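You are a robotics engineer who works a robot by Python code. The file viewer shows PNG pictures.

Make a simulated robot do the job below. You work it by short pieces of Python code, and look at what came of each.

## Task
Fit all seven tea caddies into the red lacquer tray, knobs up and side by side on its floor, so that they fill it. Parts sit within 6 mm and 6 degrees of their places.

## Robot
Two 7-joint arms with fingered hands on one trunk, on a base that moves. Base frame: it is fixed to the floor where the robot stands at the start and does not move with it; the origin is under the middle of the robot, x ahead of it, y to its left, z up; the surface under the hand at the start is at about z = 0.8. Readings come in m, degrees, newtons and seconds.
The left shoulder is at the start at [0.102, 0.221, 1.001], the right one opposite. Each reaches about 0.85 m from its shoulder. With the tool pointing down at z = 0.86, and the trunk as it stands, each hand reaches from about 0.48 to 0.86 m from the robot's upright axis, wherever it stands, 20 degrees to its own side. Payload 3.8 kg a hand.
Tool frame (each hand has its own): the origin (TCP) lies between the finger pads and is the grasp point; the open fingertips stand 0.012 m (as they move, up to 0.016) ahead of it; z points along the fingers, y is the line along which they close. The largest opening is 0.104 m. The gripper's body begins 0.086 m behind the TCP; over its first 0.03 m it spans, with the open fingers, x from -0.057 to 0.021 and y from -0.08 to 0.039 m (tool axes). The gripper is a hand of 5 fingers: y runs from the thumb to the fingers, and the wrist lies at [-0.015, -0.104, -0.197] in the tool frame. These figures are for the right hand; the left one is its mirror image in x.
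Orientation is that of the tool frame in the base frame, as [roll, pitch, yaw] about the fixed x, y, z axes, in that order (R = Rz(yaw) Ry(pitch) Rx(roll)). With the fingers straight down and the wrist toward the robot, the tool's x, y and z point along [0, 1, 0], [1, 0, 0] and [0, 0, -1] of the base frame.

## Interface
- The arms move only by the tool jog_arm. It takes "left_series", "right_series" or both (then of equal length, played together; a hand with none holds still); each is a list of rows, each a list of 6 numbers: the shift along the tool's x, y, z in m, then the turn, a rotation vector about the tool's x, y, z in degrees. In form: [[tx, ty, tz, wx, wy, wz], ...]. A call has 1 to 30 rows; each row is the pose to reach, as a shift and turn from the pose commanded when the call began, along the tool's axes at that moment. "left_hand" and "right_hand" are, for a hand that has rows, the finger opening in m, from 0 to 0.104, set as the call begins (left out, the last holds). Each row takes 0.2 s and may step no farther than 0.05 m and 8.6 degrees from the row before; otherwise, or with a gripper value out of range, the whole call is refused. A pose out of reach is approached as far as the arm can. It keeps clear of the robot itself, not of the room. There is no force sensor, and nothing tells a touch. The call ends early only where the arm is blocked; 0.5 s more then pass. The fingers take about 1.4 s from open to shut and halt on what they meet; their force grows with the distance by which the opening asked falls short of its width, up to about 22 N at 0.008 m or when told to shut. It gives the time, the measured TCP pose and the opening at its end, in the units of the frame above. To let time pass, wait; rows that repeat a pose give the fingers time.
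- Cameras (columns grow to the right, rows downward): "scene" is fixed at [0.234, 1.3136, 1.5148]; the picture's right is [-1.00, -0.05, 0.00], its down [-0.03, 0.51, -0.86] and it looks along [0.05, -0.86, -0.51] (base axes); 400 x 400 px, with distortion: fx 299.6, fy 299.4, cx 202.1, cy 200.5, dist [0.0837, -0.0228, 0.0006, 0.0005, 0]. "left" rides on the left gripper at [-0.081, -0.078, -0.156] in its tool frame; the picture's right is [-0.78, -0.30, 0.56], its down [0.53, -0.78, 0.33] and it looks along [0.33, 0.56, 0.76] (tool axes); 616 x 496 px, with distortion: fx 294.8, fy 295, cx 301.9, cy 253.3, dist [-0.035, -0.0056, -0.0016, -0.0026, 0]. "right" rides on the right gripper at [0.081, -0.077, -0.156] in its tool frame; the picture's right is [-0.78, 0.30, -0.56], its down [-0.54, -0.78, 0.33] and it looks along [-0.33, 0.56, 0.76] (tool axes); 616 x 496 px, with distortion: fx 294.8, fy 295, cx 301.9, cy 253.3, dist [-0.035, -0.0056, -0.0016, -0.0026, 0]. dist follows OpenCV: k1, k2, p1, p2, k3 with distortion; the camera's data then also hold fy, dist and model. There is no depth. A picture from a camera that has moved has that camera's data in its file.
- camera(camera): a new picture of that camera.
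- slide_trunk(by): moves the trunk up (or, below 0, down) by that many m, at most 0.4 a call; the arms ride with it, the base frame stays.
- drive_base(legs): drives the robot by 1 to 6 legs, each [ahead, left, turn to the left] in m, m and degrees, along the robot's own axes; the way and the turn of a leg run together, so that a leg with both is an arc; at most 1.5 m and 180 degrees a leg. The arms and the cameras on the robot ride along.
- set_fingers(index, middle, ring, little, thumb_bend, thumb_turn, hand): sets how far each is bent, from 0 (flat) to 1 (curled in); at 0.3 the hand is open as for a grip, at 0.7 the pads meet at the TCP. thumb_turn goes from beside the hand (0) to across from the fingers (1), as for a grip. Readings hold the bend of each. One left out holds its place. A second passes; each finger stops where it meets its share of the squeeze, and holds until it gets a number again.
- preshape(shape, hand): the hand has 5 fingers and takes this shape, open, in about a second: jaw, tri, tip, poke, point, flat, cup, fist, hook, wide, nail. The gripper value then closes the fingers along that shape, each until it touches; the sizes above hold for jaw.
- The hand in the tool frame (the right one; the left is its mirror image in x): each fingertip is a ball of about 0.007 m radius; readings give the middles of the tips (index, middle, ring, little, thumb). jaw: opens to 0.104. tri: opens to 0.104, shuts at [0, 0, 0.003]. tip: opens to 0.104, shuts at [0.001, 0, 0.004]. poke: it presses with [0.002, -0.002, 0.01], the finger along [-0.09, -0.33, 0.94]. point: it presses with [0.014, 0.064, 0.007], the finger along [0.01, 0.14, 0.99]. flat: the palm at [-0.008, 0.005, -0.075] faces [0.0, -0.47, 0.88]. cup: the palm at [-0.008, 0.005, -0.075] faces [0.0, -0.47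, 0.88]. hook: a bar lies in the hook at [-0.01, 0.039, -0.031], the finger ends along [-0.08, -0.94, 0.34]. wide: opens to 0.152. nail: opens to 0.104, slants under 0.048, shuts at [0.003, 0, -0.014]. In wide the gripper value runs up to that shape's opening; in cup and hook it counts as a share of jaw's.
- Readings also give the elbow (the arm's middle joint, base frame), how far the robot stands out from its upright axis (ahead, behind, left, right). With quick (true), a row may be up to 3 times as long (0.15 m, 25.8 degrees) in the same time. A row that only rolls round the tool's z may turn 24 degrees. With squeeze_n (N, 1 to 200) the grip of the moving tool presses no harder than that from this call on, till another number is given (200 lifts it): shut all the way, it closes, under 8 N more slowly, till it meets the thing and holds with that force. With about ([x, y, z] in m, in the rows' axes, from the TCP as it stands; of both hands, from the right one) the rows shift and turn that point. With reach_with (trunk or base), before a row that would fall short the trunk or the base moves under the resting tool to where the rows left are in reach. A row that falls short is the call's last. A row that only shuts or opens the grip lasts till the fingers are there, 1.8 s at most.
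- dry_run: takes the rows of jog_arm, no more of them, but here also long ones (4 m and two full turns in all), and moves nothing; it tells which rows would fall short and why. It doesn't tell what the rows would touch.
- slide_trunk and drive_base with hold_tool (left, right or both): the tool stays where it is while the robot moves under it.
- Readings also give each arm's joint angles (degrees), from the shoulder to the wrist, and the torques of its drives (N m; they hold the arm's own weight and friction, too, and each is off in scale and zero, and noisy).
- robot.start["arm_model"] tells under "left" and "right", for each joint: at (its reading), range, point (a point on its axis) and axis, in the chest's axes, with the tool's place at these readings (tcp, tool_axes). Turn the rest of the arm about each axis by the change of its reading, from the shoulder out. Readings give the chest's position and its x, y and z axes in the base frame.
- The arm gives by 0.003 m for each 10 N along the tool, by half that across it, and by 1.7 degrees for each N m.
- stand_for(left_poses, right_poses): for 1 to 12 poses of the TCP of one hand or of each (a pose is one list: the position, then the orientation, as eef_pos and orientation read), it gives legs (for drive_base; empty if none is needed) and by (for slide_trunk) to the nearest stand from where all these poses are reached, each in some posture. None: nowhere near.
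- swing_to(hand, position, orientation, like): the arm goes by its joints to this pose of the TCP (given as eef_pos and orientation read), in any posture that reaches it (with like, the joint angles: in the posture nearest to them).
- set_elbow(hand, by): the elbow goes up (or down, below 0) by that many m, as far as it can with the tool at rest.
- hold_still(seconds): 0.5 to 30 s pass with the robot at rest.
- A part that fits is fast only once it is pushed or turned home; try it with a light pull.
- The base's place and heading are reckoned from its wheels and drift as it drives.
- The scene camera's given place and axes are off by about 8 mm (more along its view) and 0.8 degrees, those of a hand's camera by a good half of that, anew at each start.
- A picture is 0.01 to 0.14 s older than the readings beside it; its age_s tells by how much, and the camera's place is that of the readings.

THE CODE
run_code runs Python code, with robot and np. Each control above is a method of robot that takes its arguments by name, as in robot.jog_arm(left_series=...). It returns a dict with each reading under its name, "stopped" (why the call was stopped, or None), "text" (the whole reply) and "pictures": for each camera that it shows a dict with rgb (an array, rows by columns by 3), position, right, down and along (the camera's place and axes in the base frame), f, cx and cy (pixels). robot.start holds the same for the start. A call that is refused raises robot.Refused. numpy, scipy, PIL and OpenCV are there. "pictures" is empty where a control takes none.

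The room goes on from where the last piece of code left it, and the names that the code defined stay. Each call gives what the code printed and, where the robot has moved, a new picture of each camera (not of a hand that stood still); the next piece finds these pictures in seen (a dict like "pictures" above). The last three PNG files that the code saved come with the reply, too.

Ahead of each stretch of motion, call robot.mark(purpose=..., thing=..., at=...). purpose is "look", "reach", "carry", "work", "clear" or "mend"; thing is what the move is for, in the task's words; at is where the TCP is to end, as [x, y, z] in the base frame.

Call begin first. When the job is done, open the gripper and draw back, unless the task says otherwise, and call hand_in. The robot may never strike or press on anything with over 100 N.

Request:
begin()

```text
The code runs in /workdir/runs/start0.
clock: 0.0
left_eef_pos: [0.3645, 0.4481, 1.0343]
left_orientation: [-180.0, 0.0, 90.0]
left_gripper_width: 0.1035
left_shape: jaw
left_bend: [0.3, 0.3, 0.3, 0.3, 0.3, 0.97]
left_fingertips: [[-0.0063, 0.0576, 0.0027], [0.0113, 0.0592, 0.0042], [0.029, 0.0602, -0.001], [0.0432, 0.0572, -0.0191], [0.0002, -0.0594, 0.0021]]
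left_joint angles: [13.3, 73.6, 66.1, 118.3, 89.6, -115.2, 14.6]
left_joint torques: [3.47, 10.48, 3.94, 0.2, -0.06, 0.77, -0.07]
left_elbow: [0.1094, 0.5103, 0.9454]
right_eef_pos: [0.4294, 0.0414, 1.1261]
right_orientation: [180.0, 0.0, 90.0]
right_gripper_width: 0.104
right_shape: jaw
right_bend: [0.3, 0.3, 0.3, 0.3, 0.3, 0.97]
right_fingertips: [[0.0052, 0.0578, 0.0035], [-0.0109, 0.0596, 0.0036], [-0.0275, 0.0589, -0.0003], [-0.043, 0.0568, -0.0192], [0.0001, -0.059, 0.0023]]
right_joint angles: [140.8, 13.2, -64.0, 94.8, -93.2, 115.1, -100.2]
right_joint torques: [13.2, 3.02, 5.79, -2.96, -0.54, -0.42, 0.14]
right_elbow: [0.3416, -0.2617, 1.1666]
trunk travel left (down, up): [-0.1, 0.356]
robot x, y, heading: [-0.0014, -0.0017, -0.1]
stands out: [0.505, 0.316, 0.571, 0.33]
chest position: [0.0639, -0.0002, 1.0139]
chest axes: [[0.9459, 0.0, -0.3245], [0.0, 1.0, -0.0001], [0.3245, 0.0001, 0.9459]]
at 0 s; pictures: scene, right, left
```

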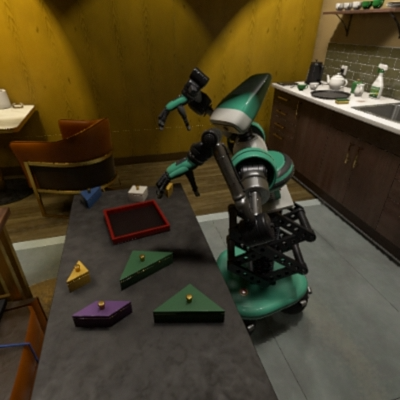

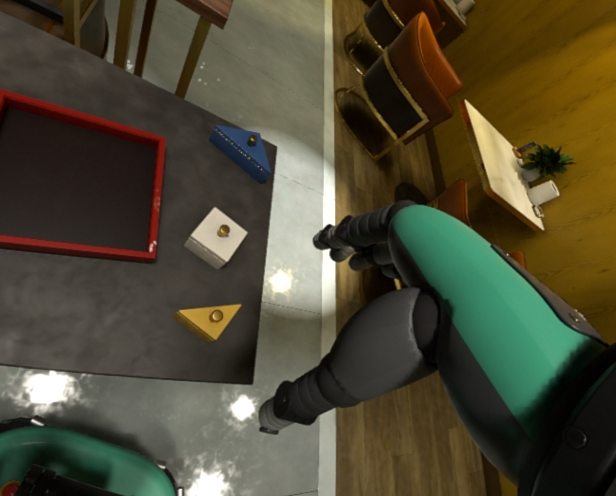

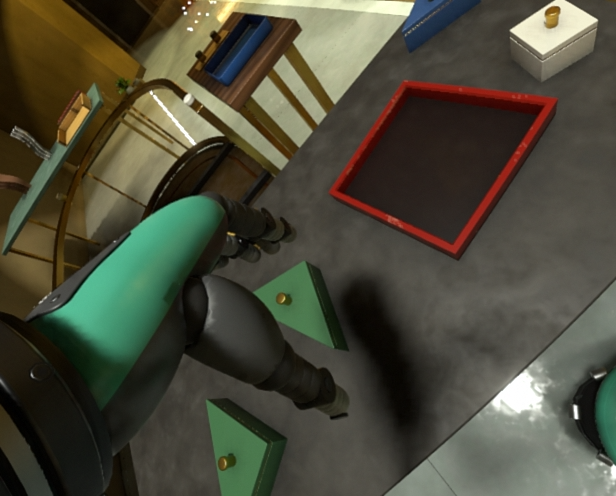

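```python
import numpy as np, cv2, pickle
from PIL import Image
S=robot.start
print(S.keys())
for k,p in S['pictures'].items():
    print(k,{a:(b if a!='rgb' else b.shape) for a,b in p.items()})
    Image.fromarray(p['rgb']).save(f'start_{k}.png')
print(S['arm_model'])
def up(img,box,s,name):
    x0,y0,x1,y1=box
    c=img[y0:y1,x0:x1]
    c=cv2.resize(c,None,fx=s,fy=s,interpolation=cv2.INTER_CUBIC)
    Image.fromarray(c).save(name)
up(S['pictures']['scene']['rgb'],(50,165,250,345),6,'a.png')
up(S['pictures']['right']['rgb'],(0,70,320,400),4,'b.png')
up(S['pictures']['left']['rgb'],(180,0,616,496),2.5,'c.png')
```

```text
dict_keys(['stopped', 'text', 'clock', 'left_eef_pos', 'left_orientation', 'left_gripper_width', 'left_shape', 'left_bend', 'left_fingertips', 'left_joint angles', 'left_joint torques', 'left_elbow', 'right_eef_pos', 'right_orientation', 'right_gripper_width', 'right_shape', 'right_bend', 'right_fingertips', 'right_joint angles', 'right_joint torques', 'right_elbow', 'trunk travel left (down, up)', 'robot x, y, heading', 'stands out', 'chest position', 'chest axes', 'pictures', 'arm_model'])
scene {'position': array([0.234 , 1.3136, 1.5148]), 'right': array([-0.9986, -0.0538,  0.    ]), 'down': array([-0.0272,  0.5051, -0.8626]), 'along': array([ 0.0464, -0.8614, -0.5058]), 'f': 299.6, 'cx': 202.1, 'cy': 200.5, 'fy': 299.4, 'dist': array([ 0.0837, -0.0228,  0.0006,  0.0005,  0.    ]), 'model': 'radial', 'age_s': 0.084, 'rgb': (400, 400, 3)}
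right {'position': array([0.3509, 0.124 , 1.2823]), 'right': array([ 0.2955, -0.7761,  0.557 ]), 'down': array([-0.778 , -0.5339, -0.3312]), 'along': array([ 0.5544, -0.3355, -0.7617]), 'f': 294.8, 'cx': 301.9, 'cy': 253.3, 'fy': 295.0, 'dist': array([-0.035 , -0.0056, -0.0016, -0.0026,  0.    ]), 'model': 'radial', 'age_s': 0.087, 'rgb': (496, 616, 3)}
left {'position': array([0.2856, 0.3659, 1.1903]), 'right': array([-0.297 , -0.776 , -0.5565]), 'down': array([-0.7767,  0.5354, -0.332 ]), 'along': array([ 0.5555,  0.3337, -0.7617]), 'f': 294.8, 'cx': 301.9, 'cy': 253.3, 'fy': 295.0, 'dist': array([-0.035 , -0.0056, -0.0016, -0.0026,  0.    ]), 'model': 'radial', 'age_s': 0.067, 'rgb': (496, 616, 3)}
{'left': {'at': [13.32, 73.64, 66.09, 118.27, 89.6, -115.17, 14.58], 'range': [[-66.0, 170.0], [-23.0, 147.0], [-147.0, 147.0], [2.0, 144.0], [-164.0, 164.0], [-115.0, 115.0], [-172.0, 172.0]], 'point': [[0.0396, 0.1519, 0.0002], [0.0396, 0.221, 0.0002], [0.0453, 0.305, -0.0238], [0.0643, 0.5088, -0.0518], [0.0832, 0.5135, 0.0555], [0.114, 0.4626, 0.2705], [0.1596, 0.4626, 0.2397]], 'axis': [[0.0, -1.0, -0.0001], [0.973, 0.0, 0.2307], [-0.0649, -0.9596, 0.2739], [0.9792, -0.1141, -0.1676], [-0.1384, 0.2279, -0.9638], [-0.1412, -0.9678, -0.2086], [-0.8284, 0.0001, 0.5602]], 'slides': [False, False, False, False, False, False, False], 'tcp': [0.2768, 0.4476, 0.1178], 'tool_axes': [[0.0002, 1.0, 0.0], [0.9459, -0.0002, 0.3244], [0.3244, -0.0001, -0.9459]]}, 'right': {'at': [140.83, 13.18, -64.03, 94.84, -93.2, 115.08, -100.21], 'range': [[-66.0, 170.0], [-23.0, 147.0], [-147.0, 147.0], [2.0, 144.0], [-164.0, 164.0], [-115.0, 115.0], [-172.0, 172.0]], 'point': [[0.0396, -0.1522, 0.0002], [0.0396, -0.2212, 0.0001], [0.0935, -0.2412, 0.0663], [0.213, -0.2619, 0.2335], [0.2031, -0.1729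, 0.2957], [0.1449, 0.0259, 0.3783], [0.1904, 0.0259, 0.3475]], 'axis': [[0.0, -1.0, -0.0001], [0.7754, 0.0001, -0.6314], [0.6148, -0.228, 0.755], [-0.7601, -0.4265, 0.4902], [-0.2613, 0.8914, 0.3703], [-0.5515, 0.177, -0.8152], [0.8282, 0.0002, -0.5604]], 'slides': [False, False, False, False, False, False, False], 'tcp': [0.3076, 0.0409, 0.2256], 'tool_axes': [[-0.0003, 1.0, -0.0002], [0.946, 0.0003, 0.3242], [0.3242, -0.0001, -0.946]]}}
at 0 s; pictures: a.png, b.png, c.png
```

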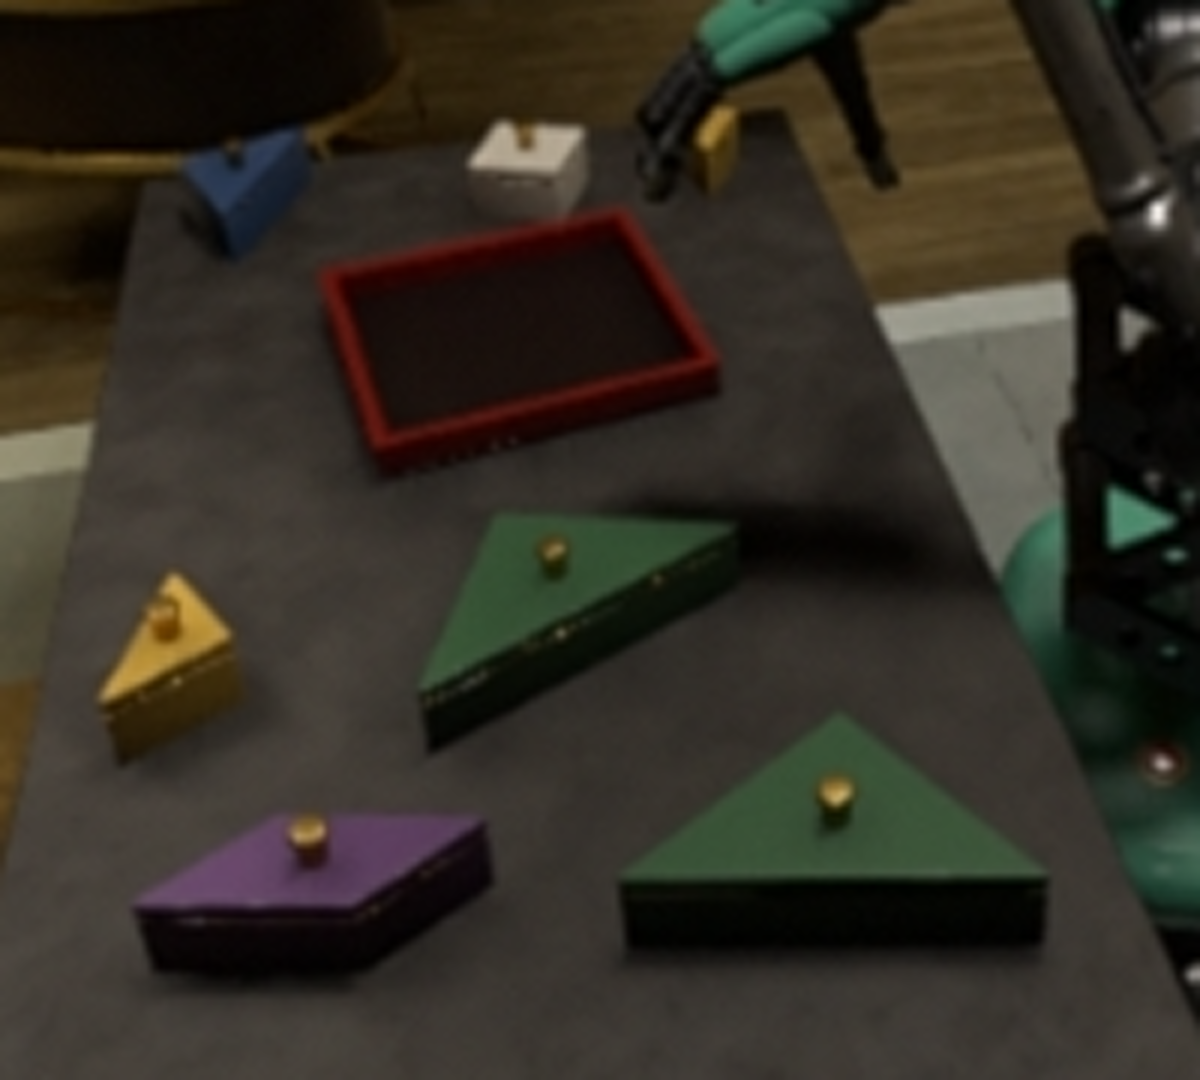

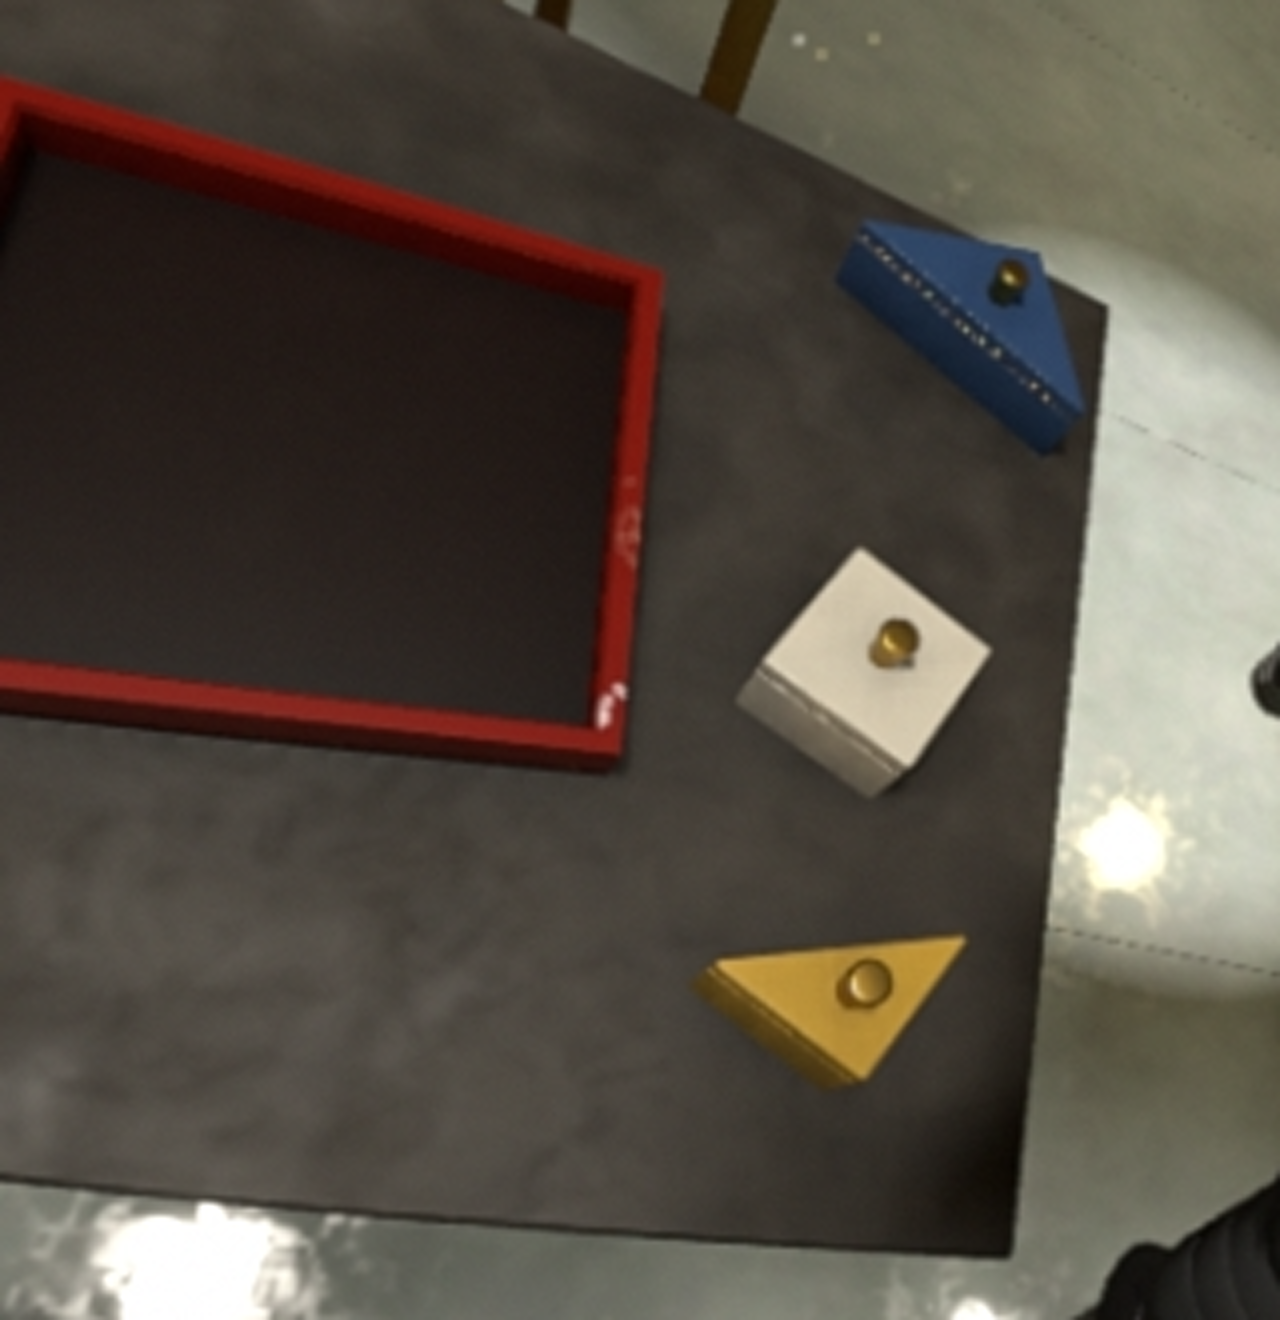

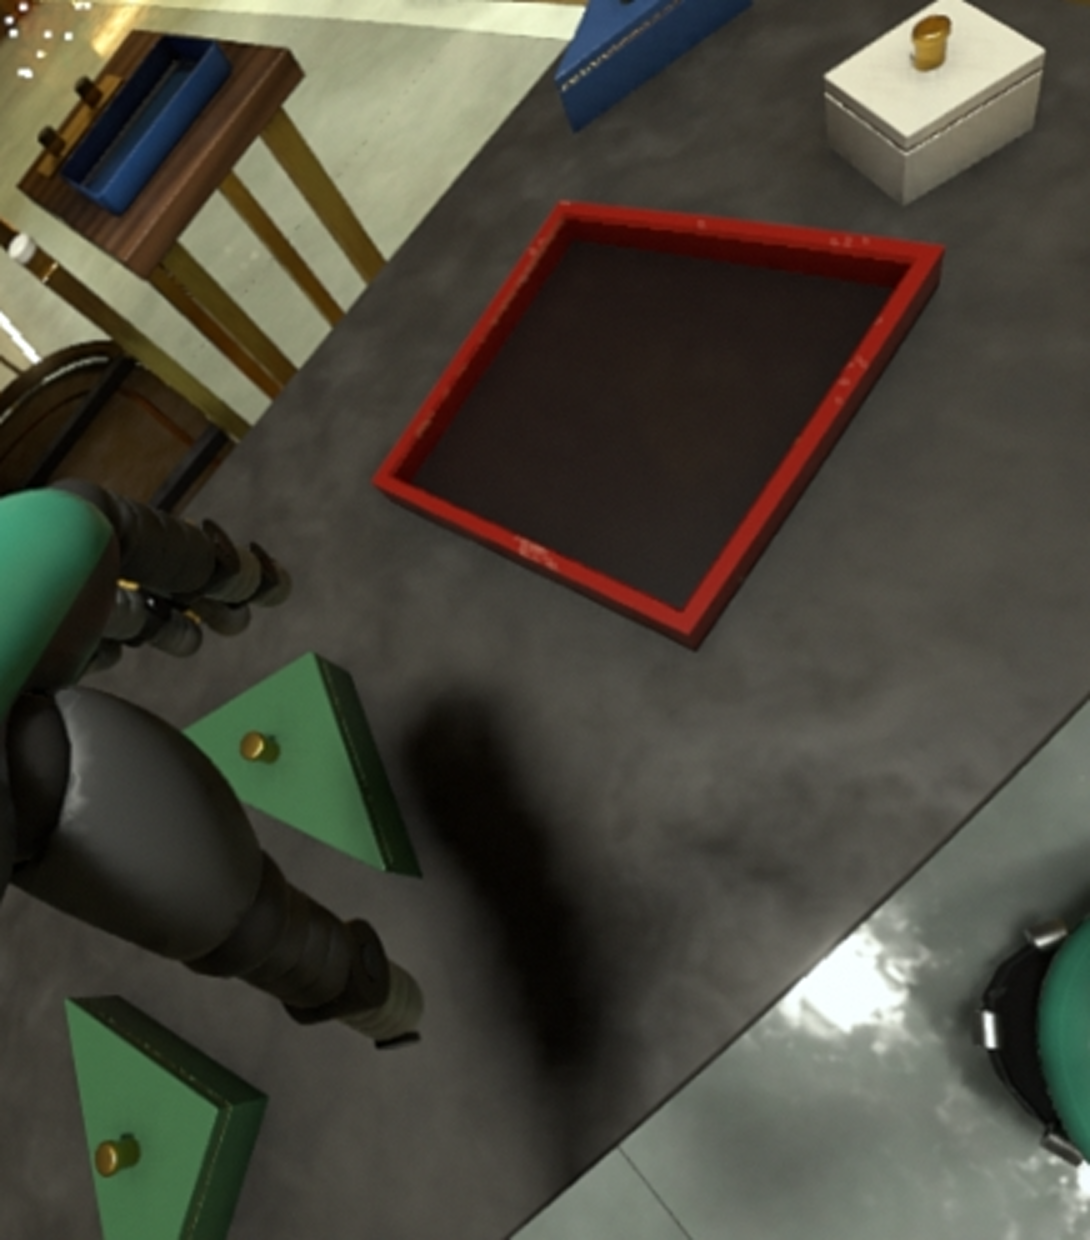

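```python
from scipy.spatial.transform import Rotation as Rot
from scipy.optimize import least_squares
np.set_printoptions(precision=4,suppress=True,linewidth=160)
def camof(p):
    R=np.array([p['right'],p['down'],p['along']],float)
    U,_,Vt=np.linalg.svd(R); R=U@Vt
    return dict(R=R,t=np.array(p['position'],float),K=np.array([[p['f'],0,p['cx']],[0,p['fy'],p['cy']],[0,0,1.]]),d=np.array(p['dist'],float))
def proj(c,P):
    P=np.atleast_2d(P).astype(float)
    Q=(P-c['t'])@c['R'].T
    x=Q[:,0]/Q[:,2];y=Q[:,1]/Q[:,2]
    k1,k2,p1,p2,k3=c['d']
    r2=x*x+y*y; f=1+k1*r2+k2*r2*r2+k3*r2**3
    xd=x*f+2*p1*x*y+p2*(r2+2*x*x); yd=y*f+p1*(r2+2*y*y)+2*p2*x*y
    return np.stack([c['K'][0,0]*xd+c['K'][0,2],c['K'][1,1]*yd+c['K'][1,2]],1)
def ray(c,uv):
    uv=np.atleast_2d(uv).astype(float)
    n=cv2.undistortPointsIter(uv.reshape(-1,1,2),c['K'],c['d'],None,None,(3,50,1e-10)).reshape(-1,2)
    d=np.c_[n,np.ones(len(n))]@c['R']
    return d/np.linalg.norm(d,axis=1,keepdims=True)
def onz(c,uv,z):
    d=ray(c,uv); s=(z-c['t'][2])/d[:,2]
    return c['t']+d*s[:,None]
def tri(obs):
    A=np.zeros((3,3));b=np.zeros(3)
    for c,uv in obs:
        d=ray(c,uv)[0];M=np.eye(3)-np.outer(d,d);A+=M;b+=M@c['t']
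    P=np.linalg.solve(A,b)
    return P,[ (proj(c,P)[0]-uv).round(1) for c,uv in obs]
C0={k:camof(p) for k,p in S['pictures'].items()}
A=lambda x,y:np.array([(x+.5)/6-.5+50,(y+.5)/6-.5+165])
B=lambda x,y:np.array([(x+.5)/4-.5,(y+.5)/4-.5+70])
Cc=lambda x,y:np.array([(x+.5)/2.5-.5+180,(y+.5)/2.5-.5])
sc,rc,lc=C0['scene'],C0['right'],C0['left']
print('tray far right',tri([(sc,A(320,270)),(rc,B(663,272)),(lc,Cc(561,202))]))
print('tray near right',tri([(sc,A(625,207)),(rc,B(622,755)),(lc,Cc(944,247))]))
print('tray near left',tri([(sc,A(722,358)),(lc,Cc(692,634))]))
print('tray far left',tri([(sc,A(378,450)),(lc,Cc(374,482))]))
print('white knob',tri([(sc,A(524,125)),(rc,B(899,637)),(lc,Cc(932,27))]))
print('white c',tri([(rc,B(764,664)),(lc,Cc(907,137))]))
print('white c',tri([(rc,B(861,546)),(lc,Cc(825,76))]))
print('white c',tri([(rc,B(907,765)),(lc,Cc(1045,49))]))
print('white bot',tri([(rc,B(737,700)),(lc,Cc(904,205))]))
print('G1 knob',tri([(sc,A(553,548)),(lc,Cc(254,747))]))
print('G2 knob',tri([(sc,A(836,790)),(lc,Cc(110,1158))]))
print('G1 apex',tri([(sc,A(497,514)),(lc,Cc(313,653))]))
print('G2 apex',tri([(sc,A(841,712)),(lc,Cc(221,1107))]))
```

```text
tray far right (array([0.7169, 0.244 , 0.8301]), [array([-0.3, -0.3]), array([-0.1,  0.9]), array([-0.4,  0.7])])
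tray near right (array([0.52  , 0.1432, 0.8291]), [array([-0.5, -0.2]), array([-0.6,  0.4]), array([1. , 0.8])])
tray near left (array([0.4176, 0.3393, 0.8302]), [array([-0.7, -0.3]), array([1.3, 2.3])])
tray far left (array([0.6162, 0.4398, 0.8264]), [array([-0.9, -0.7]), array([1. , 2.3])])
white knob (array([0.6064, 0.0826, 0.8651]), [array([-0.2, -0.2]), array([-0.2,  0.4]), array([-0.2,  0.6])])
white c (array([0.5758, 0.1196, 0.8455]), [array([ 0.1, -0.3]), array([0.4, 0.2])])
white c (array([0.6451, 0.1133, 0.8466]), [array([-0.1,  0.5]), array([-0.6, -0.3])])
white c (array([0.569 , 0.0524, 0.8477]), [array([-0. ,  0.1]), array([-0.2, -0.1])])
white bot (array([0.5763, 0.1198, 0.802 ]), [array([-0. ,  0.2]), array([-0.3, -0.1])])
G1 knob (array([0.4757, 0.5654, 0.8608]), [array([-1.1, -0.5]), array([1.1, 2.5])])
G2 knob (array([0.3074, 0.7263, 0.8604]), [array([-1.8, -0.2]), array([0.9, 4.1])])
G1 apex (array([0.5201, 0.5176, 0.843 ]), [array([-0.8, -0.5]), array([0.9, 1.9])])
G2 apex (array([0.3116, 0.6602, 0.8418]), [array([-1.7, -0.2]), array([1.2, 4.3])])
at 0 s; pictures: none, as the robot has not moved
```

```python
zt=0.845
P0={}
P0['G1']=onz(sc,[A(497,514),A(741,524),A(418,692)],zt)
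P0['G2']=onz(sc,[A(841,712),A(1048,879),A(619,880)],zt)
P0['Y2']=onz(sc,[A(234,636),A(175,571),A(97,704)],zt)
P0['Pa']=onz(sc,[A(134,909),A(355,906),A(487,817),A(275,817)],zt)
P0['W']=onz(rc,[B(764,664),B(861,546),B(992,651),B(907,765)],zt)
P0['Y1']=onz(rc,[B(864,1080),B(716,962),B(968,935)],zt)
P0['Bl']=onz(rc,[B(1038,254),B(864,220),B(1084,412)],zt)
for k,v in P0.items():
    print(k,v[:,:2].round(3).tolist(),'cen',v.mean(0)[:2],'sides',np.linalg.norm(v-np.roll(v,-1,0),axis=1))
print('knobs')
for k,c,uv in [('G1',sc,A(553,548)),('G2',sc,A(836,790)),('Y2',sc,A(162,605)),('Pa',sc,A(308,830)),('W',rc,B(899,637)),('Y1',rc,B(868,983)),('Bl',rc,B(1012,275))]:
    print(k,onz(c,uv,0.864))
print('tray in',onz(lc,[Cc(570,218),Cc(913,262),Cc(683,611),Cc(397,477)],0.829))
print('tray out',onz(lc,[Cc(561,202),Cc(944,247),Cc(692,634),Cc(374,482)],0.829))
print('table',onz(rc,[B(1108,307),B(1012,1255),B(0,1178),B(505,0)],0.80))
print('table',onz(sc,[(33,399),(278,399)],0.80))
up(S['pictures']['left']['rgb'],(490,0,616,100),10,'a.png')
up(S['pictures']['right']['rgb'],(165,190,265,350),8,'b.png')
up(S['pictures']['left']['rgb'],(195,390,300,496),10,'c.png')
```

```text
G1 [[0.516, 0.522], [0.376, 0.525], [0.52, 0.66]] cen [0.4704 0.569 ] sides [0.1402 0.1978 0.1376]
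G2 [[0.306, 0.664], [0.204, 0.758], [0.396, 0.768]] cen [0.3022 0.7299] sides [0.1386 0.1923 0.1381]
Y2 [[0.627, 0.625], [0.677, 0.577], [0.675, 0.673]] cen [0.6597 0.6249] sides [0.0697 0.0967 0.069 ]
Pa [[0.605, 0.791], [0.509, 0.786], [0.465, 0.736], [0.562, 0.74]] cen [0.5352 0.7632] sides [0.0955 0.0673 0.0977 0.0666]
W [[0.575, 0.119], [0.647, 0.114], [0.64, 0.043], [0.571, 0.052]] cen [0.6082 0.0821] sides [0.0719 0.0706 0.0696 0.0676]
Y1 [[0.453, 0.011], [0.466, 0.077], [0.521, -0.002]] cen [0.4798 0.0289] sides [0.0678 0.0959 0.0688]
Bl [[0.864, 0.121], [0.804, 0.195], [0.792, 0.06]] cen [0.8201 0.1255] sides [0.095  0.1359 0.0948]
knobs
G1 [[0.4704 0.5715 0.864 ]]
G2 [[0.302  0.7299 0.864 ]]
Y2 [[0.6607 0.6232 0.864 ]]
Pa [[0.5356 0.7625 0.864 ]]
W [[0.6079 0.0826 0.864 ]]
Y1 [[0.479 0.03  0.864]]
Bl [[0.8175 0.1258 0.864 ]]
tray in [[0.7013 0.2458 0.829 ]
 [0.5247 0.1564 0.829 ]
 [0.4333 0.336  0.829 ]
 [0.6107 0.4243 0.829 ]]
tray out [[0.719  0.2424 0.829 ]
 [0.5217 0.143  0.829 ]
 [0.4212 0.3389 0.829 ]
 [0.6193 0.439  0.829 ]]
table [[ 0.9192  0.0715  0.8   ]
 [ 0.4271 -0.089   0.8   ]
 [ 0.327   0.217   0.8   ]
 [ 0.8221  0.3833  0.8   ]]
table [[0.6199 0.9651 0.8   ]
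 [0.0887 0.9412 0.8   ]]
at 0 s; pictures: a.png, b.png, c.png
```

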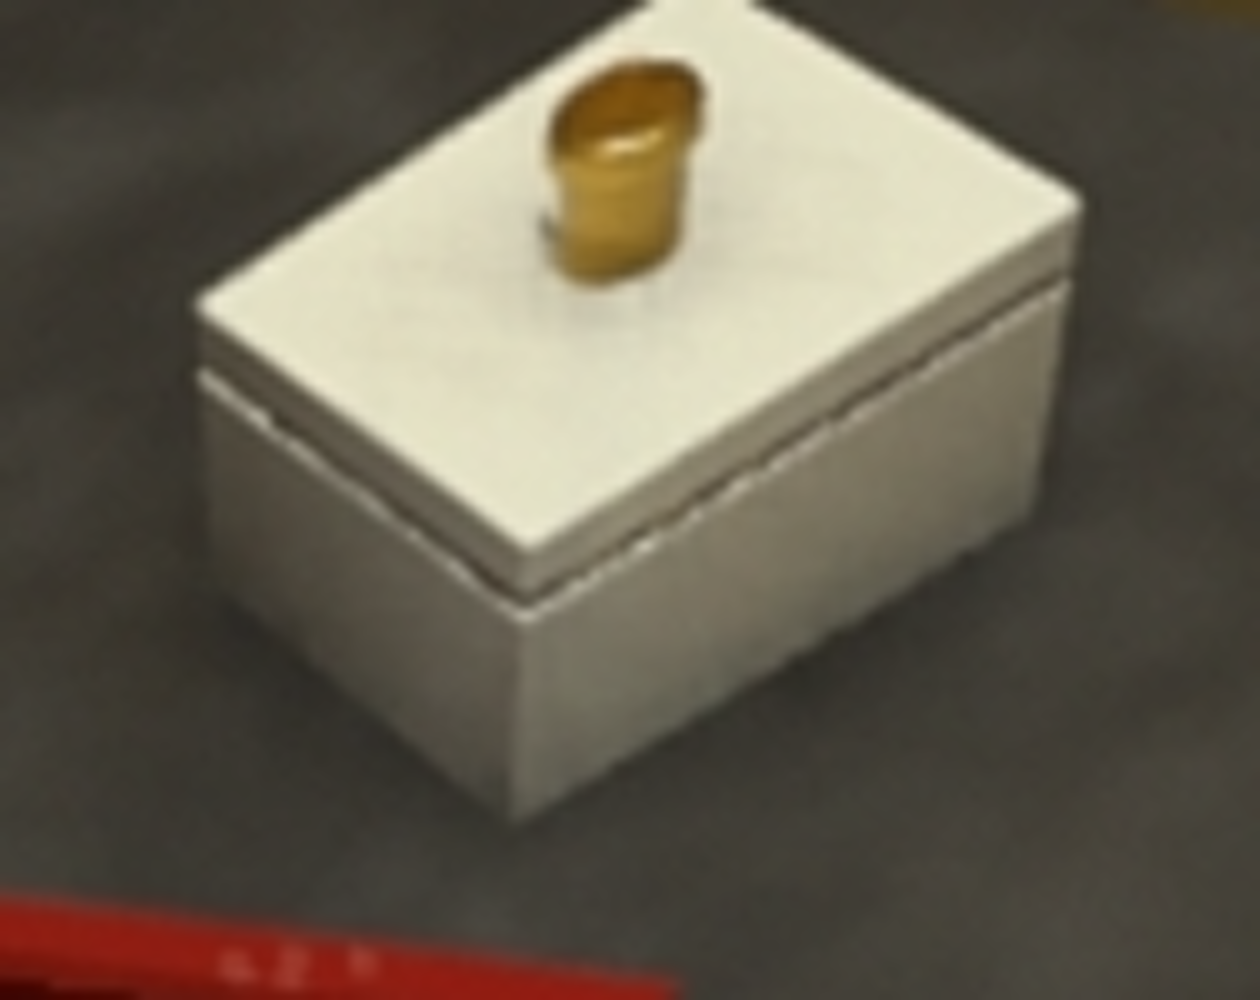

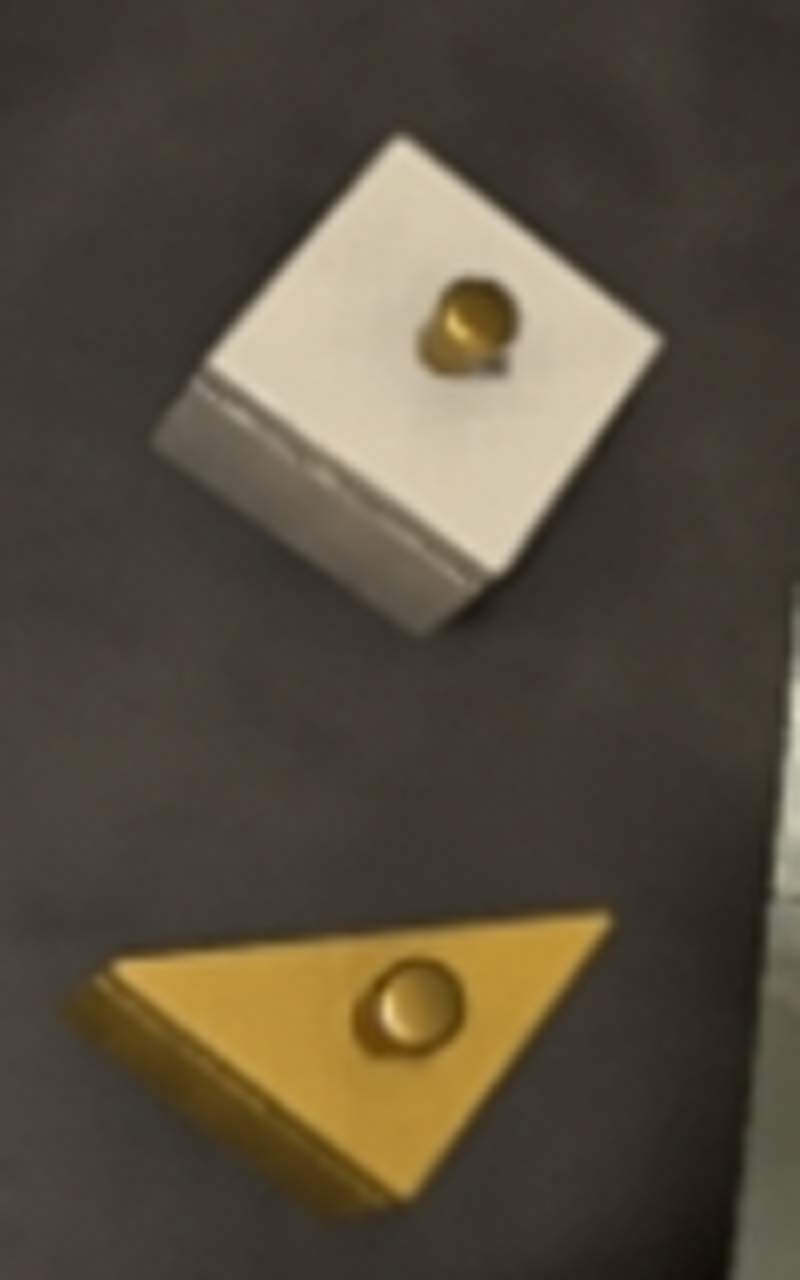

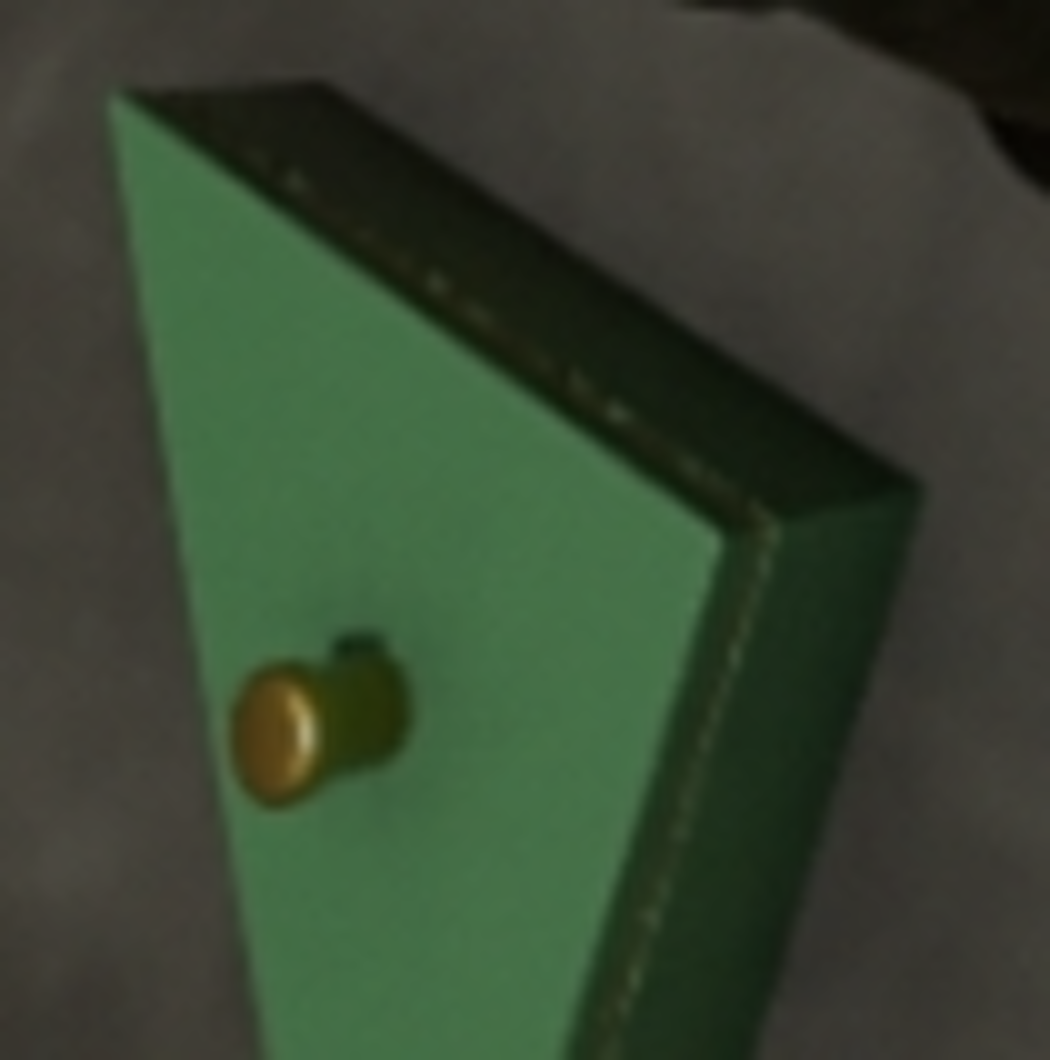

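```python
src=r'''
import numpy as np, cv2
from scipy.spatial.transform import Rotation as Rot
from scipy.optimize import least_squares
from scipy.ndimage import map_coordinates
from PIL import Image
r2=np.sqrt(2)
KIND={'G1':'L','G2':'L','Bl':'M','Y1':'S','Y2':'S','W':'Q','Pa':'P'}
def shape(kind,G):
    # centroid-centred CCW polygons; triangles: apex toward +y, hypotenuse along x
    if kind in 'LMS':
        h=G['h'+kind]; return np.array([[0,h/3],[-h/2,-h/6],[h/2,-h/6]])
    if kind=='Q':
        a=G['aQ']/2; return np.array([[a,a],[-a,a],[-a,-a],[a,-a]])
    if kind=='P':
        b,h=G['bP'],G['hP']; s=G['sP']
        return np.array([[b/2+s*h/2,h/2],[-b/2+s*h/2,h/2],[-b/2-s*h/2,-h/2],[b/2-s*h/2,-h/2]])
def Rz(a):
    c,s=np.cos(a),np.sin(a); return np.array([[c,-s,0],[s,c,0],[0,0,1.]])
def pose_of(r,h):
    return np.array(r[h+'_eef_pos'],float),Rot.from_euler('xyz',r[h+'_orientation'],degrees=True).as_matrix()
'''
open('lib1.py','w').write(src); exec(src)
v=P0['Pa'][:,:2]
print(v-v.mean(0))
# signed area
print(np.sum(v[:,0]*np.roll(v[:,1],-1)-v[:,1]*np.roll(v[:,0],-1))/2)
print([m for m in dir(robot) if not m.startswith('_')])
print(S['text'][:300])
import os,time; print(os.cpu_count())
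```

```text
[[ 0.0695  0.0276]
 [-0.0259  0.0231]
 [-0.0707 -0.0271]
 [ 0.027  -0.0236]]
0.004721909138921038
['Refused', 'start']
clock: 0.0
left_eef_pos: [0.3645, 0.4481, 1.0343]
left_orientation: [-180.0, 0.0, 90.0]
left_gripper_width: 0.1035
left_shape: jaw
left_bend: [0.3, 0.3, 0.3, 0.3, 0.3, 0.97]
left_fingertips: [[-0.0063, 0.0576, 0.0027], [0.0113, 0.0592, 0.0042], [0.029, 0.0602, -0.001], [0.0432, 0.0572, -0.0191], [0.
2
at 0 s; pictures: none, as the robot has not moved
```

```python
src2=r'''
class Model:
    def __init__(s):
        s.v={}; s.pr={}; s.views=[]
    def add(s,k,val,sig,mean=None):
        val=np.atleast_1d(np.array(val,float)); s.v[k]=val.copy()
        s.pr[k]=((val.copy() if mean is None else np.array(mean,float)),np.broadcast_to(np.array(sig,float),val.shape).copy())
    def G(s):
        v=s.v
        return dict(hL=v['hL'][0],hM=v['hM'][0],hS=v['hS'][0],aQ=v['aQ'][0],bP=v['bP'][0],hP=v['hP'][0],sP=1)
    def cam(s,V):
        c=V['c']; m=s.v['mount_'+V['cam']]; e=s.v['view%d'%V['i']]
        R=Rot.from_rotvec(m[:3]+e[:3]).as_matrix()@c['R']
        t=c['t']+c['R'].T@(m[3:]+e[3:])
        b=V.get('base')
        if b:
            bb=s.v[b]; Rb=Rz(bb[2]); R=R@Rb.T; t=Rb@t+np.array([bb[0],bb[1],0])
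        return dict(R=R,t=t,K=c['K'],d=c['d'])
    def frame(s,key,V=None):
        # origin = centre of the lid's top
        p=s.v[key]; H=s.v['H'][0]
        if len(p)==3:
            z=s.v['zT'][0]+H+(s.v['floor'][0] if '@t' in key else 0)
            return np.array([p[0],p[1],z]),Rz(p[2])
        R=Rot.from_rotvec([p[3],p[4],0]).as_matrix()@Rz(p[5]); t=p[:3]
        if '@h' in key:   # in the hand, in the flipped tool frame (z up)
            tp,tR=V['tool'][key.split('@h')[1][0]]; F=tR@np.diag([1,-1,-1.])
            return tp+F@t,F@R
        return t,R
    def prism(s,key,V):
        o,R=s.frame(key,V); q=shape(KIND[key.split('@')[0]],s.G()); n=len(q)
        top=np.c_[q,np.zeros(n)]@R.T+o
        bot=top-R[:,2]*s.v['H'][0]
        return top,bot,o,R
    def tray(s,V=None):
        p=s.v[V['tray'] if V else s.traykey]; R=Rz(p[2]); z=s.v['zT'][0]
        sq=np.array([[1,1],[-1,1],[-1,-1],[1,-1.]])
        f=lambda h,zz:np.c_[sq*h,np.full(4,zz)]@R.T+[p[0],p[1],0]
        a=s.v['tin'][0]/2; b=a+s.v['rim'][0]; zr=z+s.v['rimH'][0]
        return dict(ti=f(a,zr),to=f(b,zr),bi=f(a,z+s.v['floor'][0]),bo=f(b,z))
    def verts(s,V,key):
        if key=='tray':
            T=s.tray(V); return np.vstack([T['ti'],T['to'],T['bi'],T['bo']])
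        t,b,_,_=s.prism(key,V); return np.vstack([t,b])
    def addview(s,pic,cam,keys,r=None,mask=None,base=None,sig=(0.0007,0.0003)):
        i=len(s.views); s.add('view%d'%i,np.zeros(6),[sig[0]]*3+[sig[1]]*3 if cam!='scene' else 1e-6)
        V=dict(i=i,cam=cam,c=camof(pic),img=pic['rgb'].copy(),keys=list(keys),mask=mask,base=base,tray=s.traykey,obs={},use=True)
        if r is not None: V['tool']={h[0]:pose_of(r,h) for h in('left','right')}
        lin=(V['img']/255.)**2.2
        V['lin']=[cv2.GaussianBlur(lin[:,:,k],(0,0),0.5) for k in range(3)]
        s.views.append(V); return V
    def solids(s,V):
        out=[]
        for k in V['keys']:
            t,b,o,R=s.prism(k,V); out.append((t,b))
            a=np.arange(8)*np.pi/4; kk=np.c_[0.0112*np.cos(a),0.0112*np.sin(a),np.zeros(8)]@R.T+o
            out.append((kk+R[:,2]*0.022,kk))
        T=s.tray(V)
        for i in range(4):
            j=(i+1)%4; t=np.array([T['to'][i],T['to'][j],T['ti'][j],T['ti'][i]]); b=t.copy(); b[:,2]=T['bo'][0,2]
            out.append((t,b))
        return out
    def hidden(s,sol,P,ct):
        hid=np.zeros(len(P),bool); D=ct-P; L=np.linalg.norm(D,axis=1); D=D/L[:,None]
        for t,b in sol:
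            up=t[0]-b[0]; up/=np.linalg.norm(up); n=len(t)
            N=[up,-up]+[np.cross(t[(i+1)%n]-t[i],up) for i in range(n)]; N=np.array(N); N/=np.linalg.norm(N,axis=1,keepdims=True)
            Q=np.vstack([t[0],b[0],t]); d=np.sum(N*Q,1)-2e-4
            num=d[None]-P@N.T; den=D@N.T
            with np.errstate(all='ignore'): tt=num/den
            lo=np.where(den<0,tt,-1e9).max(1); hi=np.where(den>0,tt,1e9).min(1)
            hid|=(np.maximum(lo,0)<np.minimum(hi,L))
        return hid
    def edges(s,key):
        if key=='tray':
            return [(o+i,o+(i+1)%4,w) for o,w in((0,1),(4,1),(8,.4),(12,.25)) for i in range(4)]
        n=4 if KIND[key.split('@')[0]] in 'QP' else 3
        return [(i,(i+1)%n,1) for i in range(n)]+[(n+i,n+(i+1)%n,.25) for i in range(n)]+[(i,n+i,.4) for i in range(n)]
    def measure(s,V,rad=3,keys=None,step=3):
        c=s.cam(V); sol=s.solids(V); Hh,Ww=V['img'].shape[:2]
        for key in (keys or V['keys']+['tray']):
            X=s.verts(V,key); O=[]
            for i,j,w in s.edges(key):
                if min((X[[i,j]]-c['t'])@c['R'][2])<0.03: continue
                n_=((X[[i,j]]-c['t'])@c['R'].T); 
                L=np.linalg.norm(n_[0,:2]/n_[0,2]-n_[1,:2]/n_[1,2])*c['K'][0,0]
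                if L<9 or L>2500: continue
                f=np.arange(3,L-3,step)/L
                P=X[i]+f[:,None]*(X[j]-X[i]); Q=(P-c['t'])@c['R'].T
                uv=proj(c,P); tg=proj(c,P+1e-4*(X[j]-X[i]))-uv; tg/=np.linalg.norm(tg,axis=1,keepdims=True); nn=np.c_[-tg[:,1],tg[:,0]]
                ok=(np.hypot(Q[:,0],Q[:,1])/Q[:,2]<1.6)&(uv[:,0]>4)&(uv[:,0]<Ww-5)&(uv[:,1]>4)&(uv[:,1]<Hh-5)&~s.hidden(sol,P,c['t'])
                if V['mask'] is not None:
                    ok&=~V['mask'][np.clip(uv[:,1].round().astype(int),0,Hh-1),np.clip(uv[:,0].round().astype(int),0,Ww-1)]
                if not ok.any(): continue
                f,uv,nn,tg=f[ok],uv[ok],nn[ok],tg[ok]
                ss=np.arange(-rad-1.5,rad+1.51,0.25)
                prof=0
                for dt in(-1,0,1):
                    pts=uv[:,None]+nn[:,None]*ss[None,:,None]+dt*tg[:,None]
                    prof=prof+np.stack([map_coordinates(ch,[pts[...,1],pts[...,0]],order=1,mode='nearest') for ch in V['lin']],-1)/3
                g=np.linalg.norm(prof[:,4:]-prof[:,:-4],axis=2); sg=ss[2:-2]
                pg=prof**(1/2.2); gg=np.linalg.norm(pg[:,4:]-pg[:,:-4],axis=2)
                gm=g if s.linear else gg
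                sc_=gg*np.exp(-0.5*(sg/(rad*1.0))**2)
                for m in range(len(f)):
                    k=np.argmax(sc_[m])
                    for _ in range(5):
                        if 0<k<len(sg)-1:
                            if gm[m,k+1]>gm[m,k]:k+=1
                            elif gm[m,k-1]>gm[m,k]:k-=1
                    if k<3 or k>len(sg)-4 or gg[m,k]<0.03: continue
                    y=gm[m,k-3:k+4]; wt=np.clip(y-0.6*y.max(),0,None); d=(wt*sg[k-3:k+4]).sum()/wt.sum()
                    O.append([i,j,f[m],*(uv[m]+nn[m]*d),*nn[m],w*min(1,gg[m,k]/0.08)])
            V['obs'][key]=np.array(O).reshape(-1,8)
    def vres(s,V,keys=None,raw=False):
        c=s.cam(V); out=[]
        for key,O in V['obs'].items():
            if not len(O) or (keys and key not in keys): continue
            X=s.verts(V,key); i=O[:,0].astype(int); j=O[:,1].astype(int)
            uv=proj(c,X[i]+O[:,2:3]*(X[j]-X[i])); r=np.sum((uv-O[:,3:5])*O[:,5:7],1)
            if raw: out.append(r[O[:,7]>.5]); continue
            r=np.sign(r)*0.5*np.sqrt(np.log1p((r/0.5)**2))
            out.append(r*O[:,7]/1.0)
        return np.concatenate(out) if out else np.zeros(0)
    def solve(s,free,views,it=6):
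        free=[k for k in dict.fromkeys(free)]; idx={}; n=0
        for k in free: idx[k]=n; n+=len(s.v[k])
        for _ in range(it):
            A=np.zeros((n,n)); b=np.zeros(n)
            for k in free:
                m,sg=s.pr[k]; ii=idx[k]+np.arange(len(m)); A[ii,ii]+=1/sg**2; b[ii]-=(s.v[k]-m)/sg**2
            for V in views:
                r0=s.vres(V)
                if not len(r0): continue
                rel=[k for k in free if not(k.startswith('view') and k!='view%d'%V['i']) and not('@' in k and k not in V['keys'] and k!=V['tray']) and not(k.startswith('mount') and k!='mount_'+V['cam'])]
                J=[];ii=[]
                for k in rel:
                    for a in range(len(s.v[k])):
                        s.v[k][a]+=1e-6; J.append((s.vres(V)-r0)/1e-6); s.v[k][a]-=1e-6; ii.append(idx[k]+a)
                J=np.array(J).T; A[np.ix_(ii,ii)]+=J.T@J; b[ii]-=J.T@r0
            dx=np.linalg.solve(A,b)
            for k in free: s.v[k]+=0.8*dx[idx[k]:idx[k]+len(s.v[k])]
        sd=np.sqrt(np.diag(np.linalg.inv(A))); s.sd={k:sd[idx[k]:idx[k]+len(s.v[k])] for k in free}
    def fit(s,free,views,rads=(5,3,2,1.5),keys=None):
        for rad in rads:
            for V in views: s.measure(V,rad,keys)
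            s.solve(free,views)
    def draw(s,V,name,box=None,sc=3,gain=1.0,pts=True,extra=()):
        Hh,Ww=V['img'].shape[:2]; x0,y0,x1,y1=box or (0,0,Ww,Hh)
        im=np.clip(V['img'][y0:y1,x0:x1]*gain,0,255).astype(np.uint8); im=cv2.resize(im,None,fx=sc,fy=sc,interpolation=cv2.INTER_CUBIC)
        c=s.cam(V); sol=s.solids(V); T=lambda uv:((uv-[x0,y0]+.5)*sc-.5)
        for key in V['keys']+['tray']:
            X=s.verts(V,key)
            for i,j,w in s.edges(key):
                f=np.linspace(0,1,40); P=X[i]+f[:,None]*(X[j]-X[i]); Q=(P-c['t'])@c['R'].T
                ok=(Q[:,2]>0.03)&(np.hypot(Q[:,0],Q[:,1])/np.abs(Q[:,2])<1.6)&~s.hidden(sol,P,c['t'])
                for u in T(proj(c,P))[ok]: cv2.circle(im,tuple(int(round(x)) for x in u),1,(0,255,255),-1)
            if key!='tray':
                o,R=s.frame(key,V); a=np.linspace(0,6.28,16); P=np.c_[0.0095*np.cos(a),0.0095*np.sin(a),np.full(16,0.019)]@R.T+o
                Q=(P-c['t'])@c['R'].T
                if Q[:,2].min()>0.03 and (np.hypot(Q[:,0],Q[:,1])/Q[:,2]).max()<1.6:
                    for u in T(proj(c,P)): cv2.circle(im,tuple(int(round(x)) for x in u),1,(255,0,255),-1)
        for P in extra:
            for u in T(proj(c,P)): cv2.circle(im,tuple(int(round(x)) for x in u),2,(255,255,0),-1)
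        Image.fromarray(im).save(name)
'''
open('lib2.py','w').write(src2); exec(src2)
M=Model(); M.linear=True
for k,v,sg in [('hL',.194,.005),('hM',.136,.005),('hS',.096,.005),('aQ',.069,.005),('bP',.097,.005),('hP',.048,.005),('zT',.801,.01),('H',.045,.005),('floor',.006,.005),('tin',.2,.005),('rim',.011,.003),('rimH',.028,.005)]: M.add(k,v,sg)
M.add('mount_scene',np.zeros(6),[.01]*3+[.006,.006,.01])
for h in('left','right'): M.add('mount_'+h,np.zeros(6),[.006]*3+[.003,.003,.005])
M.add('tray@0',[.57,.29,np.radians(26.8)],[.1,.1,1]); M.traykey='tray@0'
for k,v in P0.items():
    c=v.mean(0)[:2]
    if KIND[k] in 'LMS': a=np.arctan2(*(v[0,:2]-c)[::-1])-np.pi/2
    elif k=='W': a=np.arctan2(*(v[1,:2]-v[0,:2])[::-1])
    else: a=np.radians(2.4)
    M.add(k+'@0',[*c,a],[.1,.1,1])
keys0=[k+'@0' for k in P0]
def polymask(shape_,pts):
    m=np.zeros(shape_[:2],np.uint8); cv2.fillPoly(m,[np.array(pts,np.int32)],1); return m>0
ml=polymask((496,616),[(0,496),(0,300),(100,230),(200,185),(300,215),(302,245),(258,285),(290,340),(355,390),(352,425),(300,415),(185,360),(120,440),(115,496)])
ms=polymask((400,400),[(153,200),(153,170),(200,150),(205,200),(168,185),(165,200)])
Vs=M.addview(S['pictures']['scene'],'scene',keys0,S,mask=ms)
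Vr=M.addview(S['pictures']['right'],'right',keys0,S)
Vl=M.addview(S['pictures']['left'],'left',keys0,S,mask=ml)
GEO=['hL','hM','hS','aQ','bP','hP','zT','H','floor','tin','rim','rimH']
MNT=['mount_scene','mount_left','mount_right']
M.fit(MNT+keys0+['tray@0'],M.views,rads=(6,4,3))
M.fit(GEO+MNT+keys0+['tray@0'],M.views,rads=(3,2,1.5))
def show(keys):
    for k in keys: print(k,M.v[k],'+-',M.sd.get(k))
show(GEO+MNT+keys0+['tray@0'])
for V in M.views: r=M.vres(V,raw=True); print(V['cam'],len(r),np.median(np.abs(r)))
M.draw(Vs,'a.png',(50,165,250,345),6,1.5); M.draw(Vr,'b.png',(0,70,320,400),4,1.5); M.draw(Vl,'c.png',(180,0,616,496),2.5,1.5)
```

```text
hL [0.1962] +- [0.0015]
hM [0.1393] +- [0.0019]
hS [0.0961] +- [0.0013]
aQ [0.0694] +- [0.0006]
bP [0.0972] +- [0.003]
hP [0.0485] +- [0.0022]
zT [0.802] +- [0.0041]
H [0.0448] +- [0.0009]
floor [0.0063] +- [0.0022]
tin [0.2051] +- [0.0015]
rim [0.0081] +- [0.0001]
rimH [0.0291] +- [0.001]
mount_scene [-0.0024  0.0002 -0.0018 -0.0041 -0.0012  0.006 ] +- [0.0038 0.0042 0.0054 0.0047 0.0046 0.0078]
mount_left [ 0.0038 -0.0028  0.0041 -0.0005  0.0008 -0.0019] +- [0.0028 0.0022 0.0029 0.0024 0.0023 0.003 ]
mount_right [ 0.0001 -0.0013  0.001  -0.0004  0.0004  0.0011] +- [0.0041 0.0036 0.0034 0.0026 0.0024 0.0032]
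G1@0 [ 0.4762  0.5646 -2.3893] +- [0.003  0.0029 0.0068]
G2@0 [ 0.3085  0.7238 -3.0839] +- [0.003  0.0037 0.0065]
Y2@0 [ 0.6648  0.6192 -4.6766] +- [0.0043 0.0041 0.0547]
Pa@0 [0.5408 0.7565 0.0306] +- [0.0039 0.004  0.0279]
W@0 [ 0.6067  0.082  -0.0923] +- [0.0036 0.003  0.0088]
Y1@0 [ 0.479   0.0292 -4.1161] +- [0.0031 0.0031 0.0108]
Bl@0 [ 0.817   0.1252 -1.6554] +- [0.0049 0.0033 0.0119]
tray@0 [0.5683 0.292  0.4729] +- [0.0034 0.0024 0.0038]
scene 249 0.1449858745291082
right 453 0.12415933949485754
left 630 0.08664068652083598
at 0 s; pictures: a.png, b.png, c.png
```

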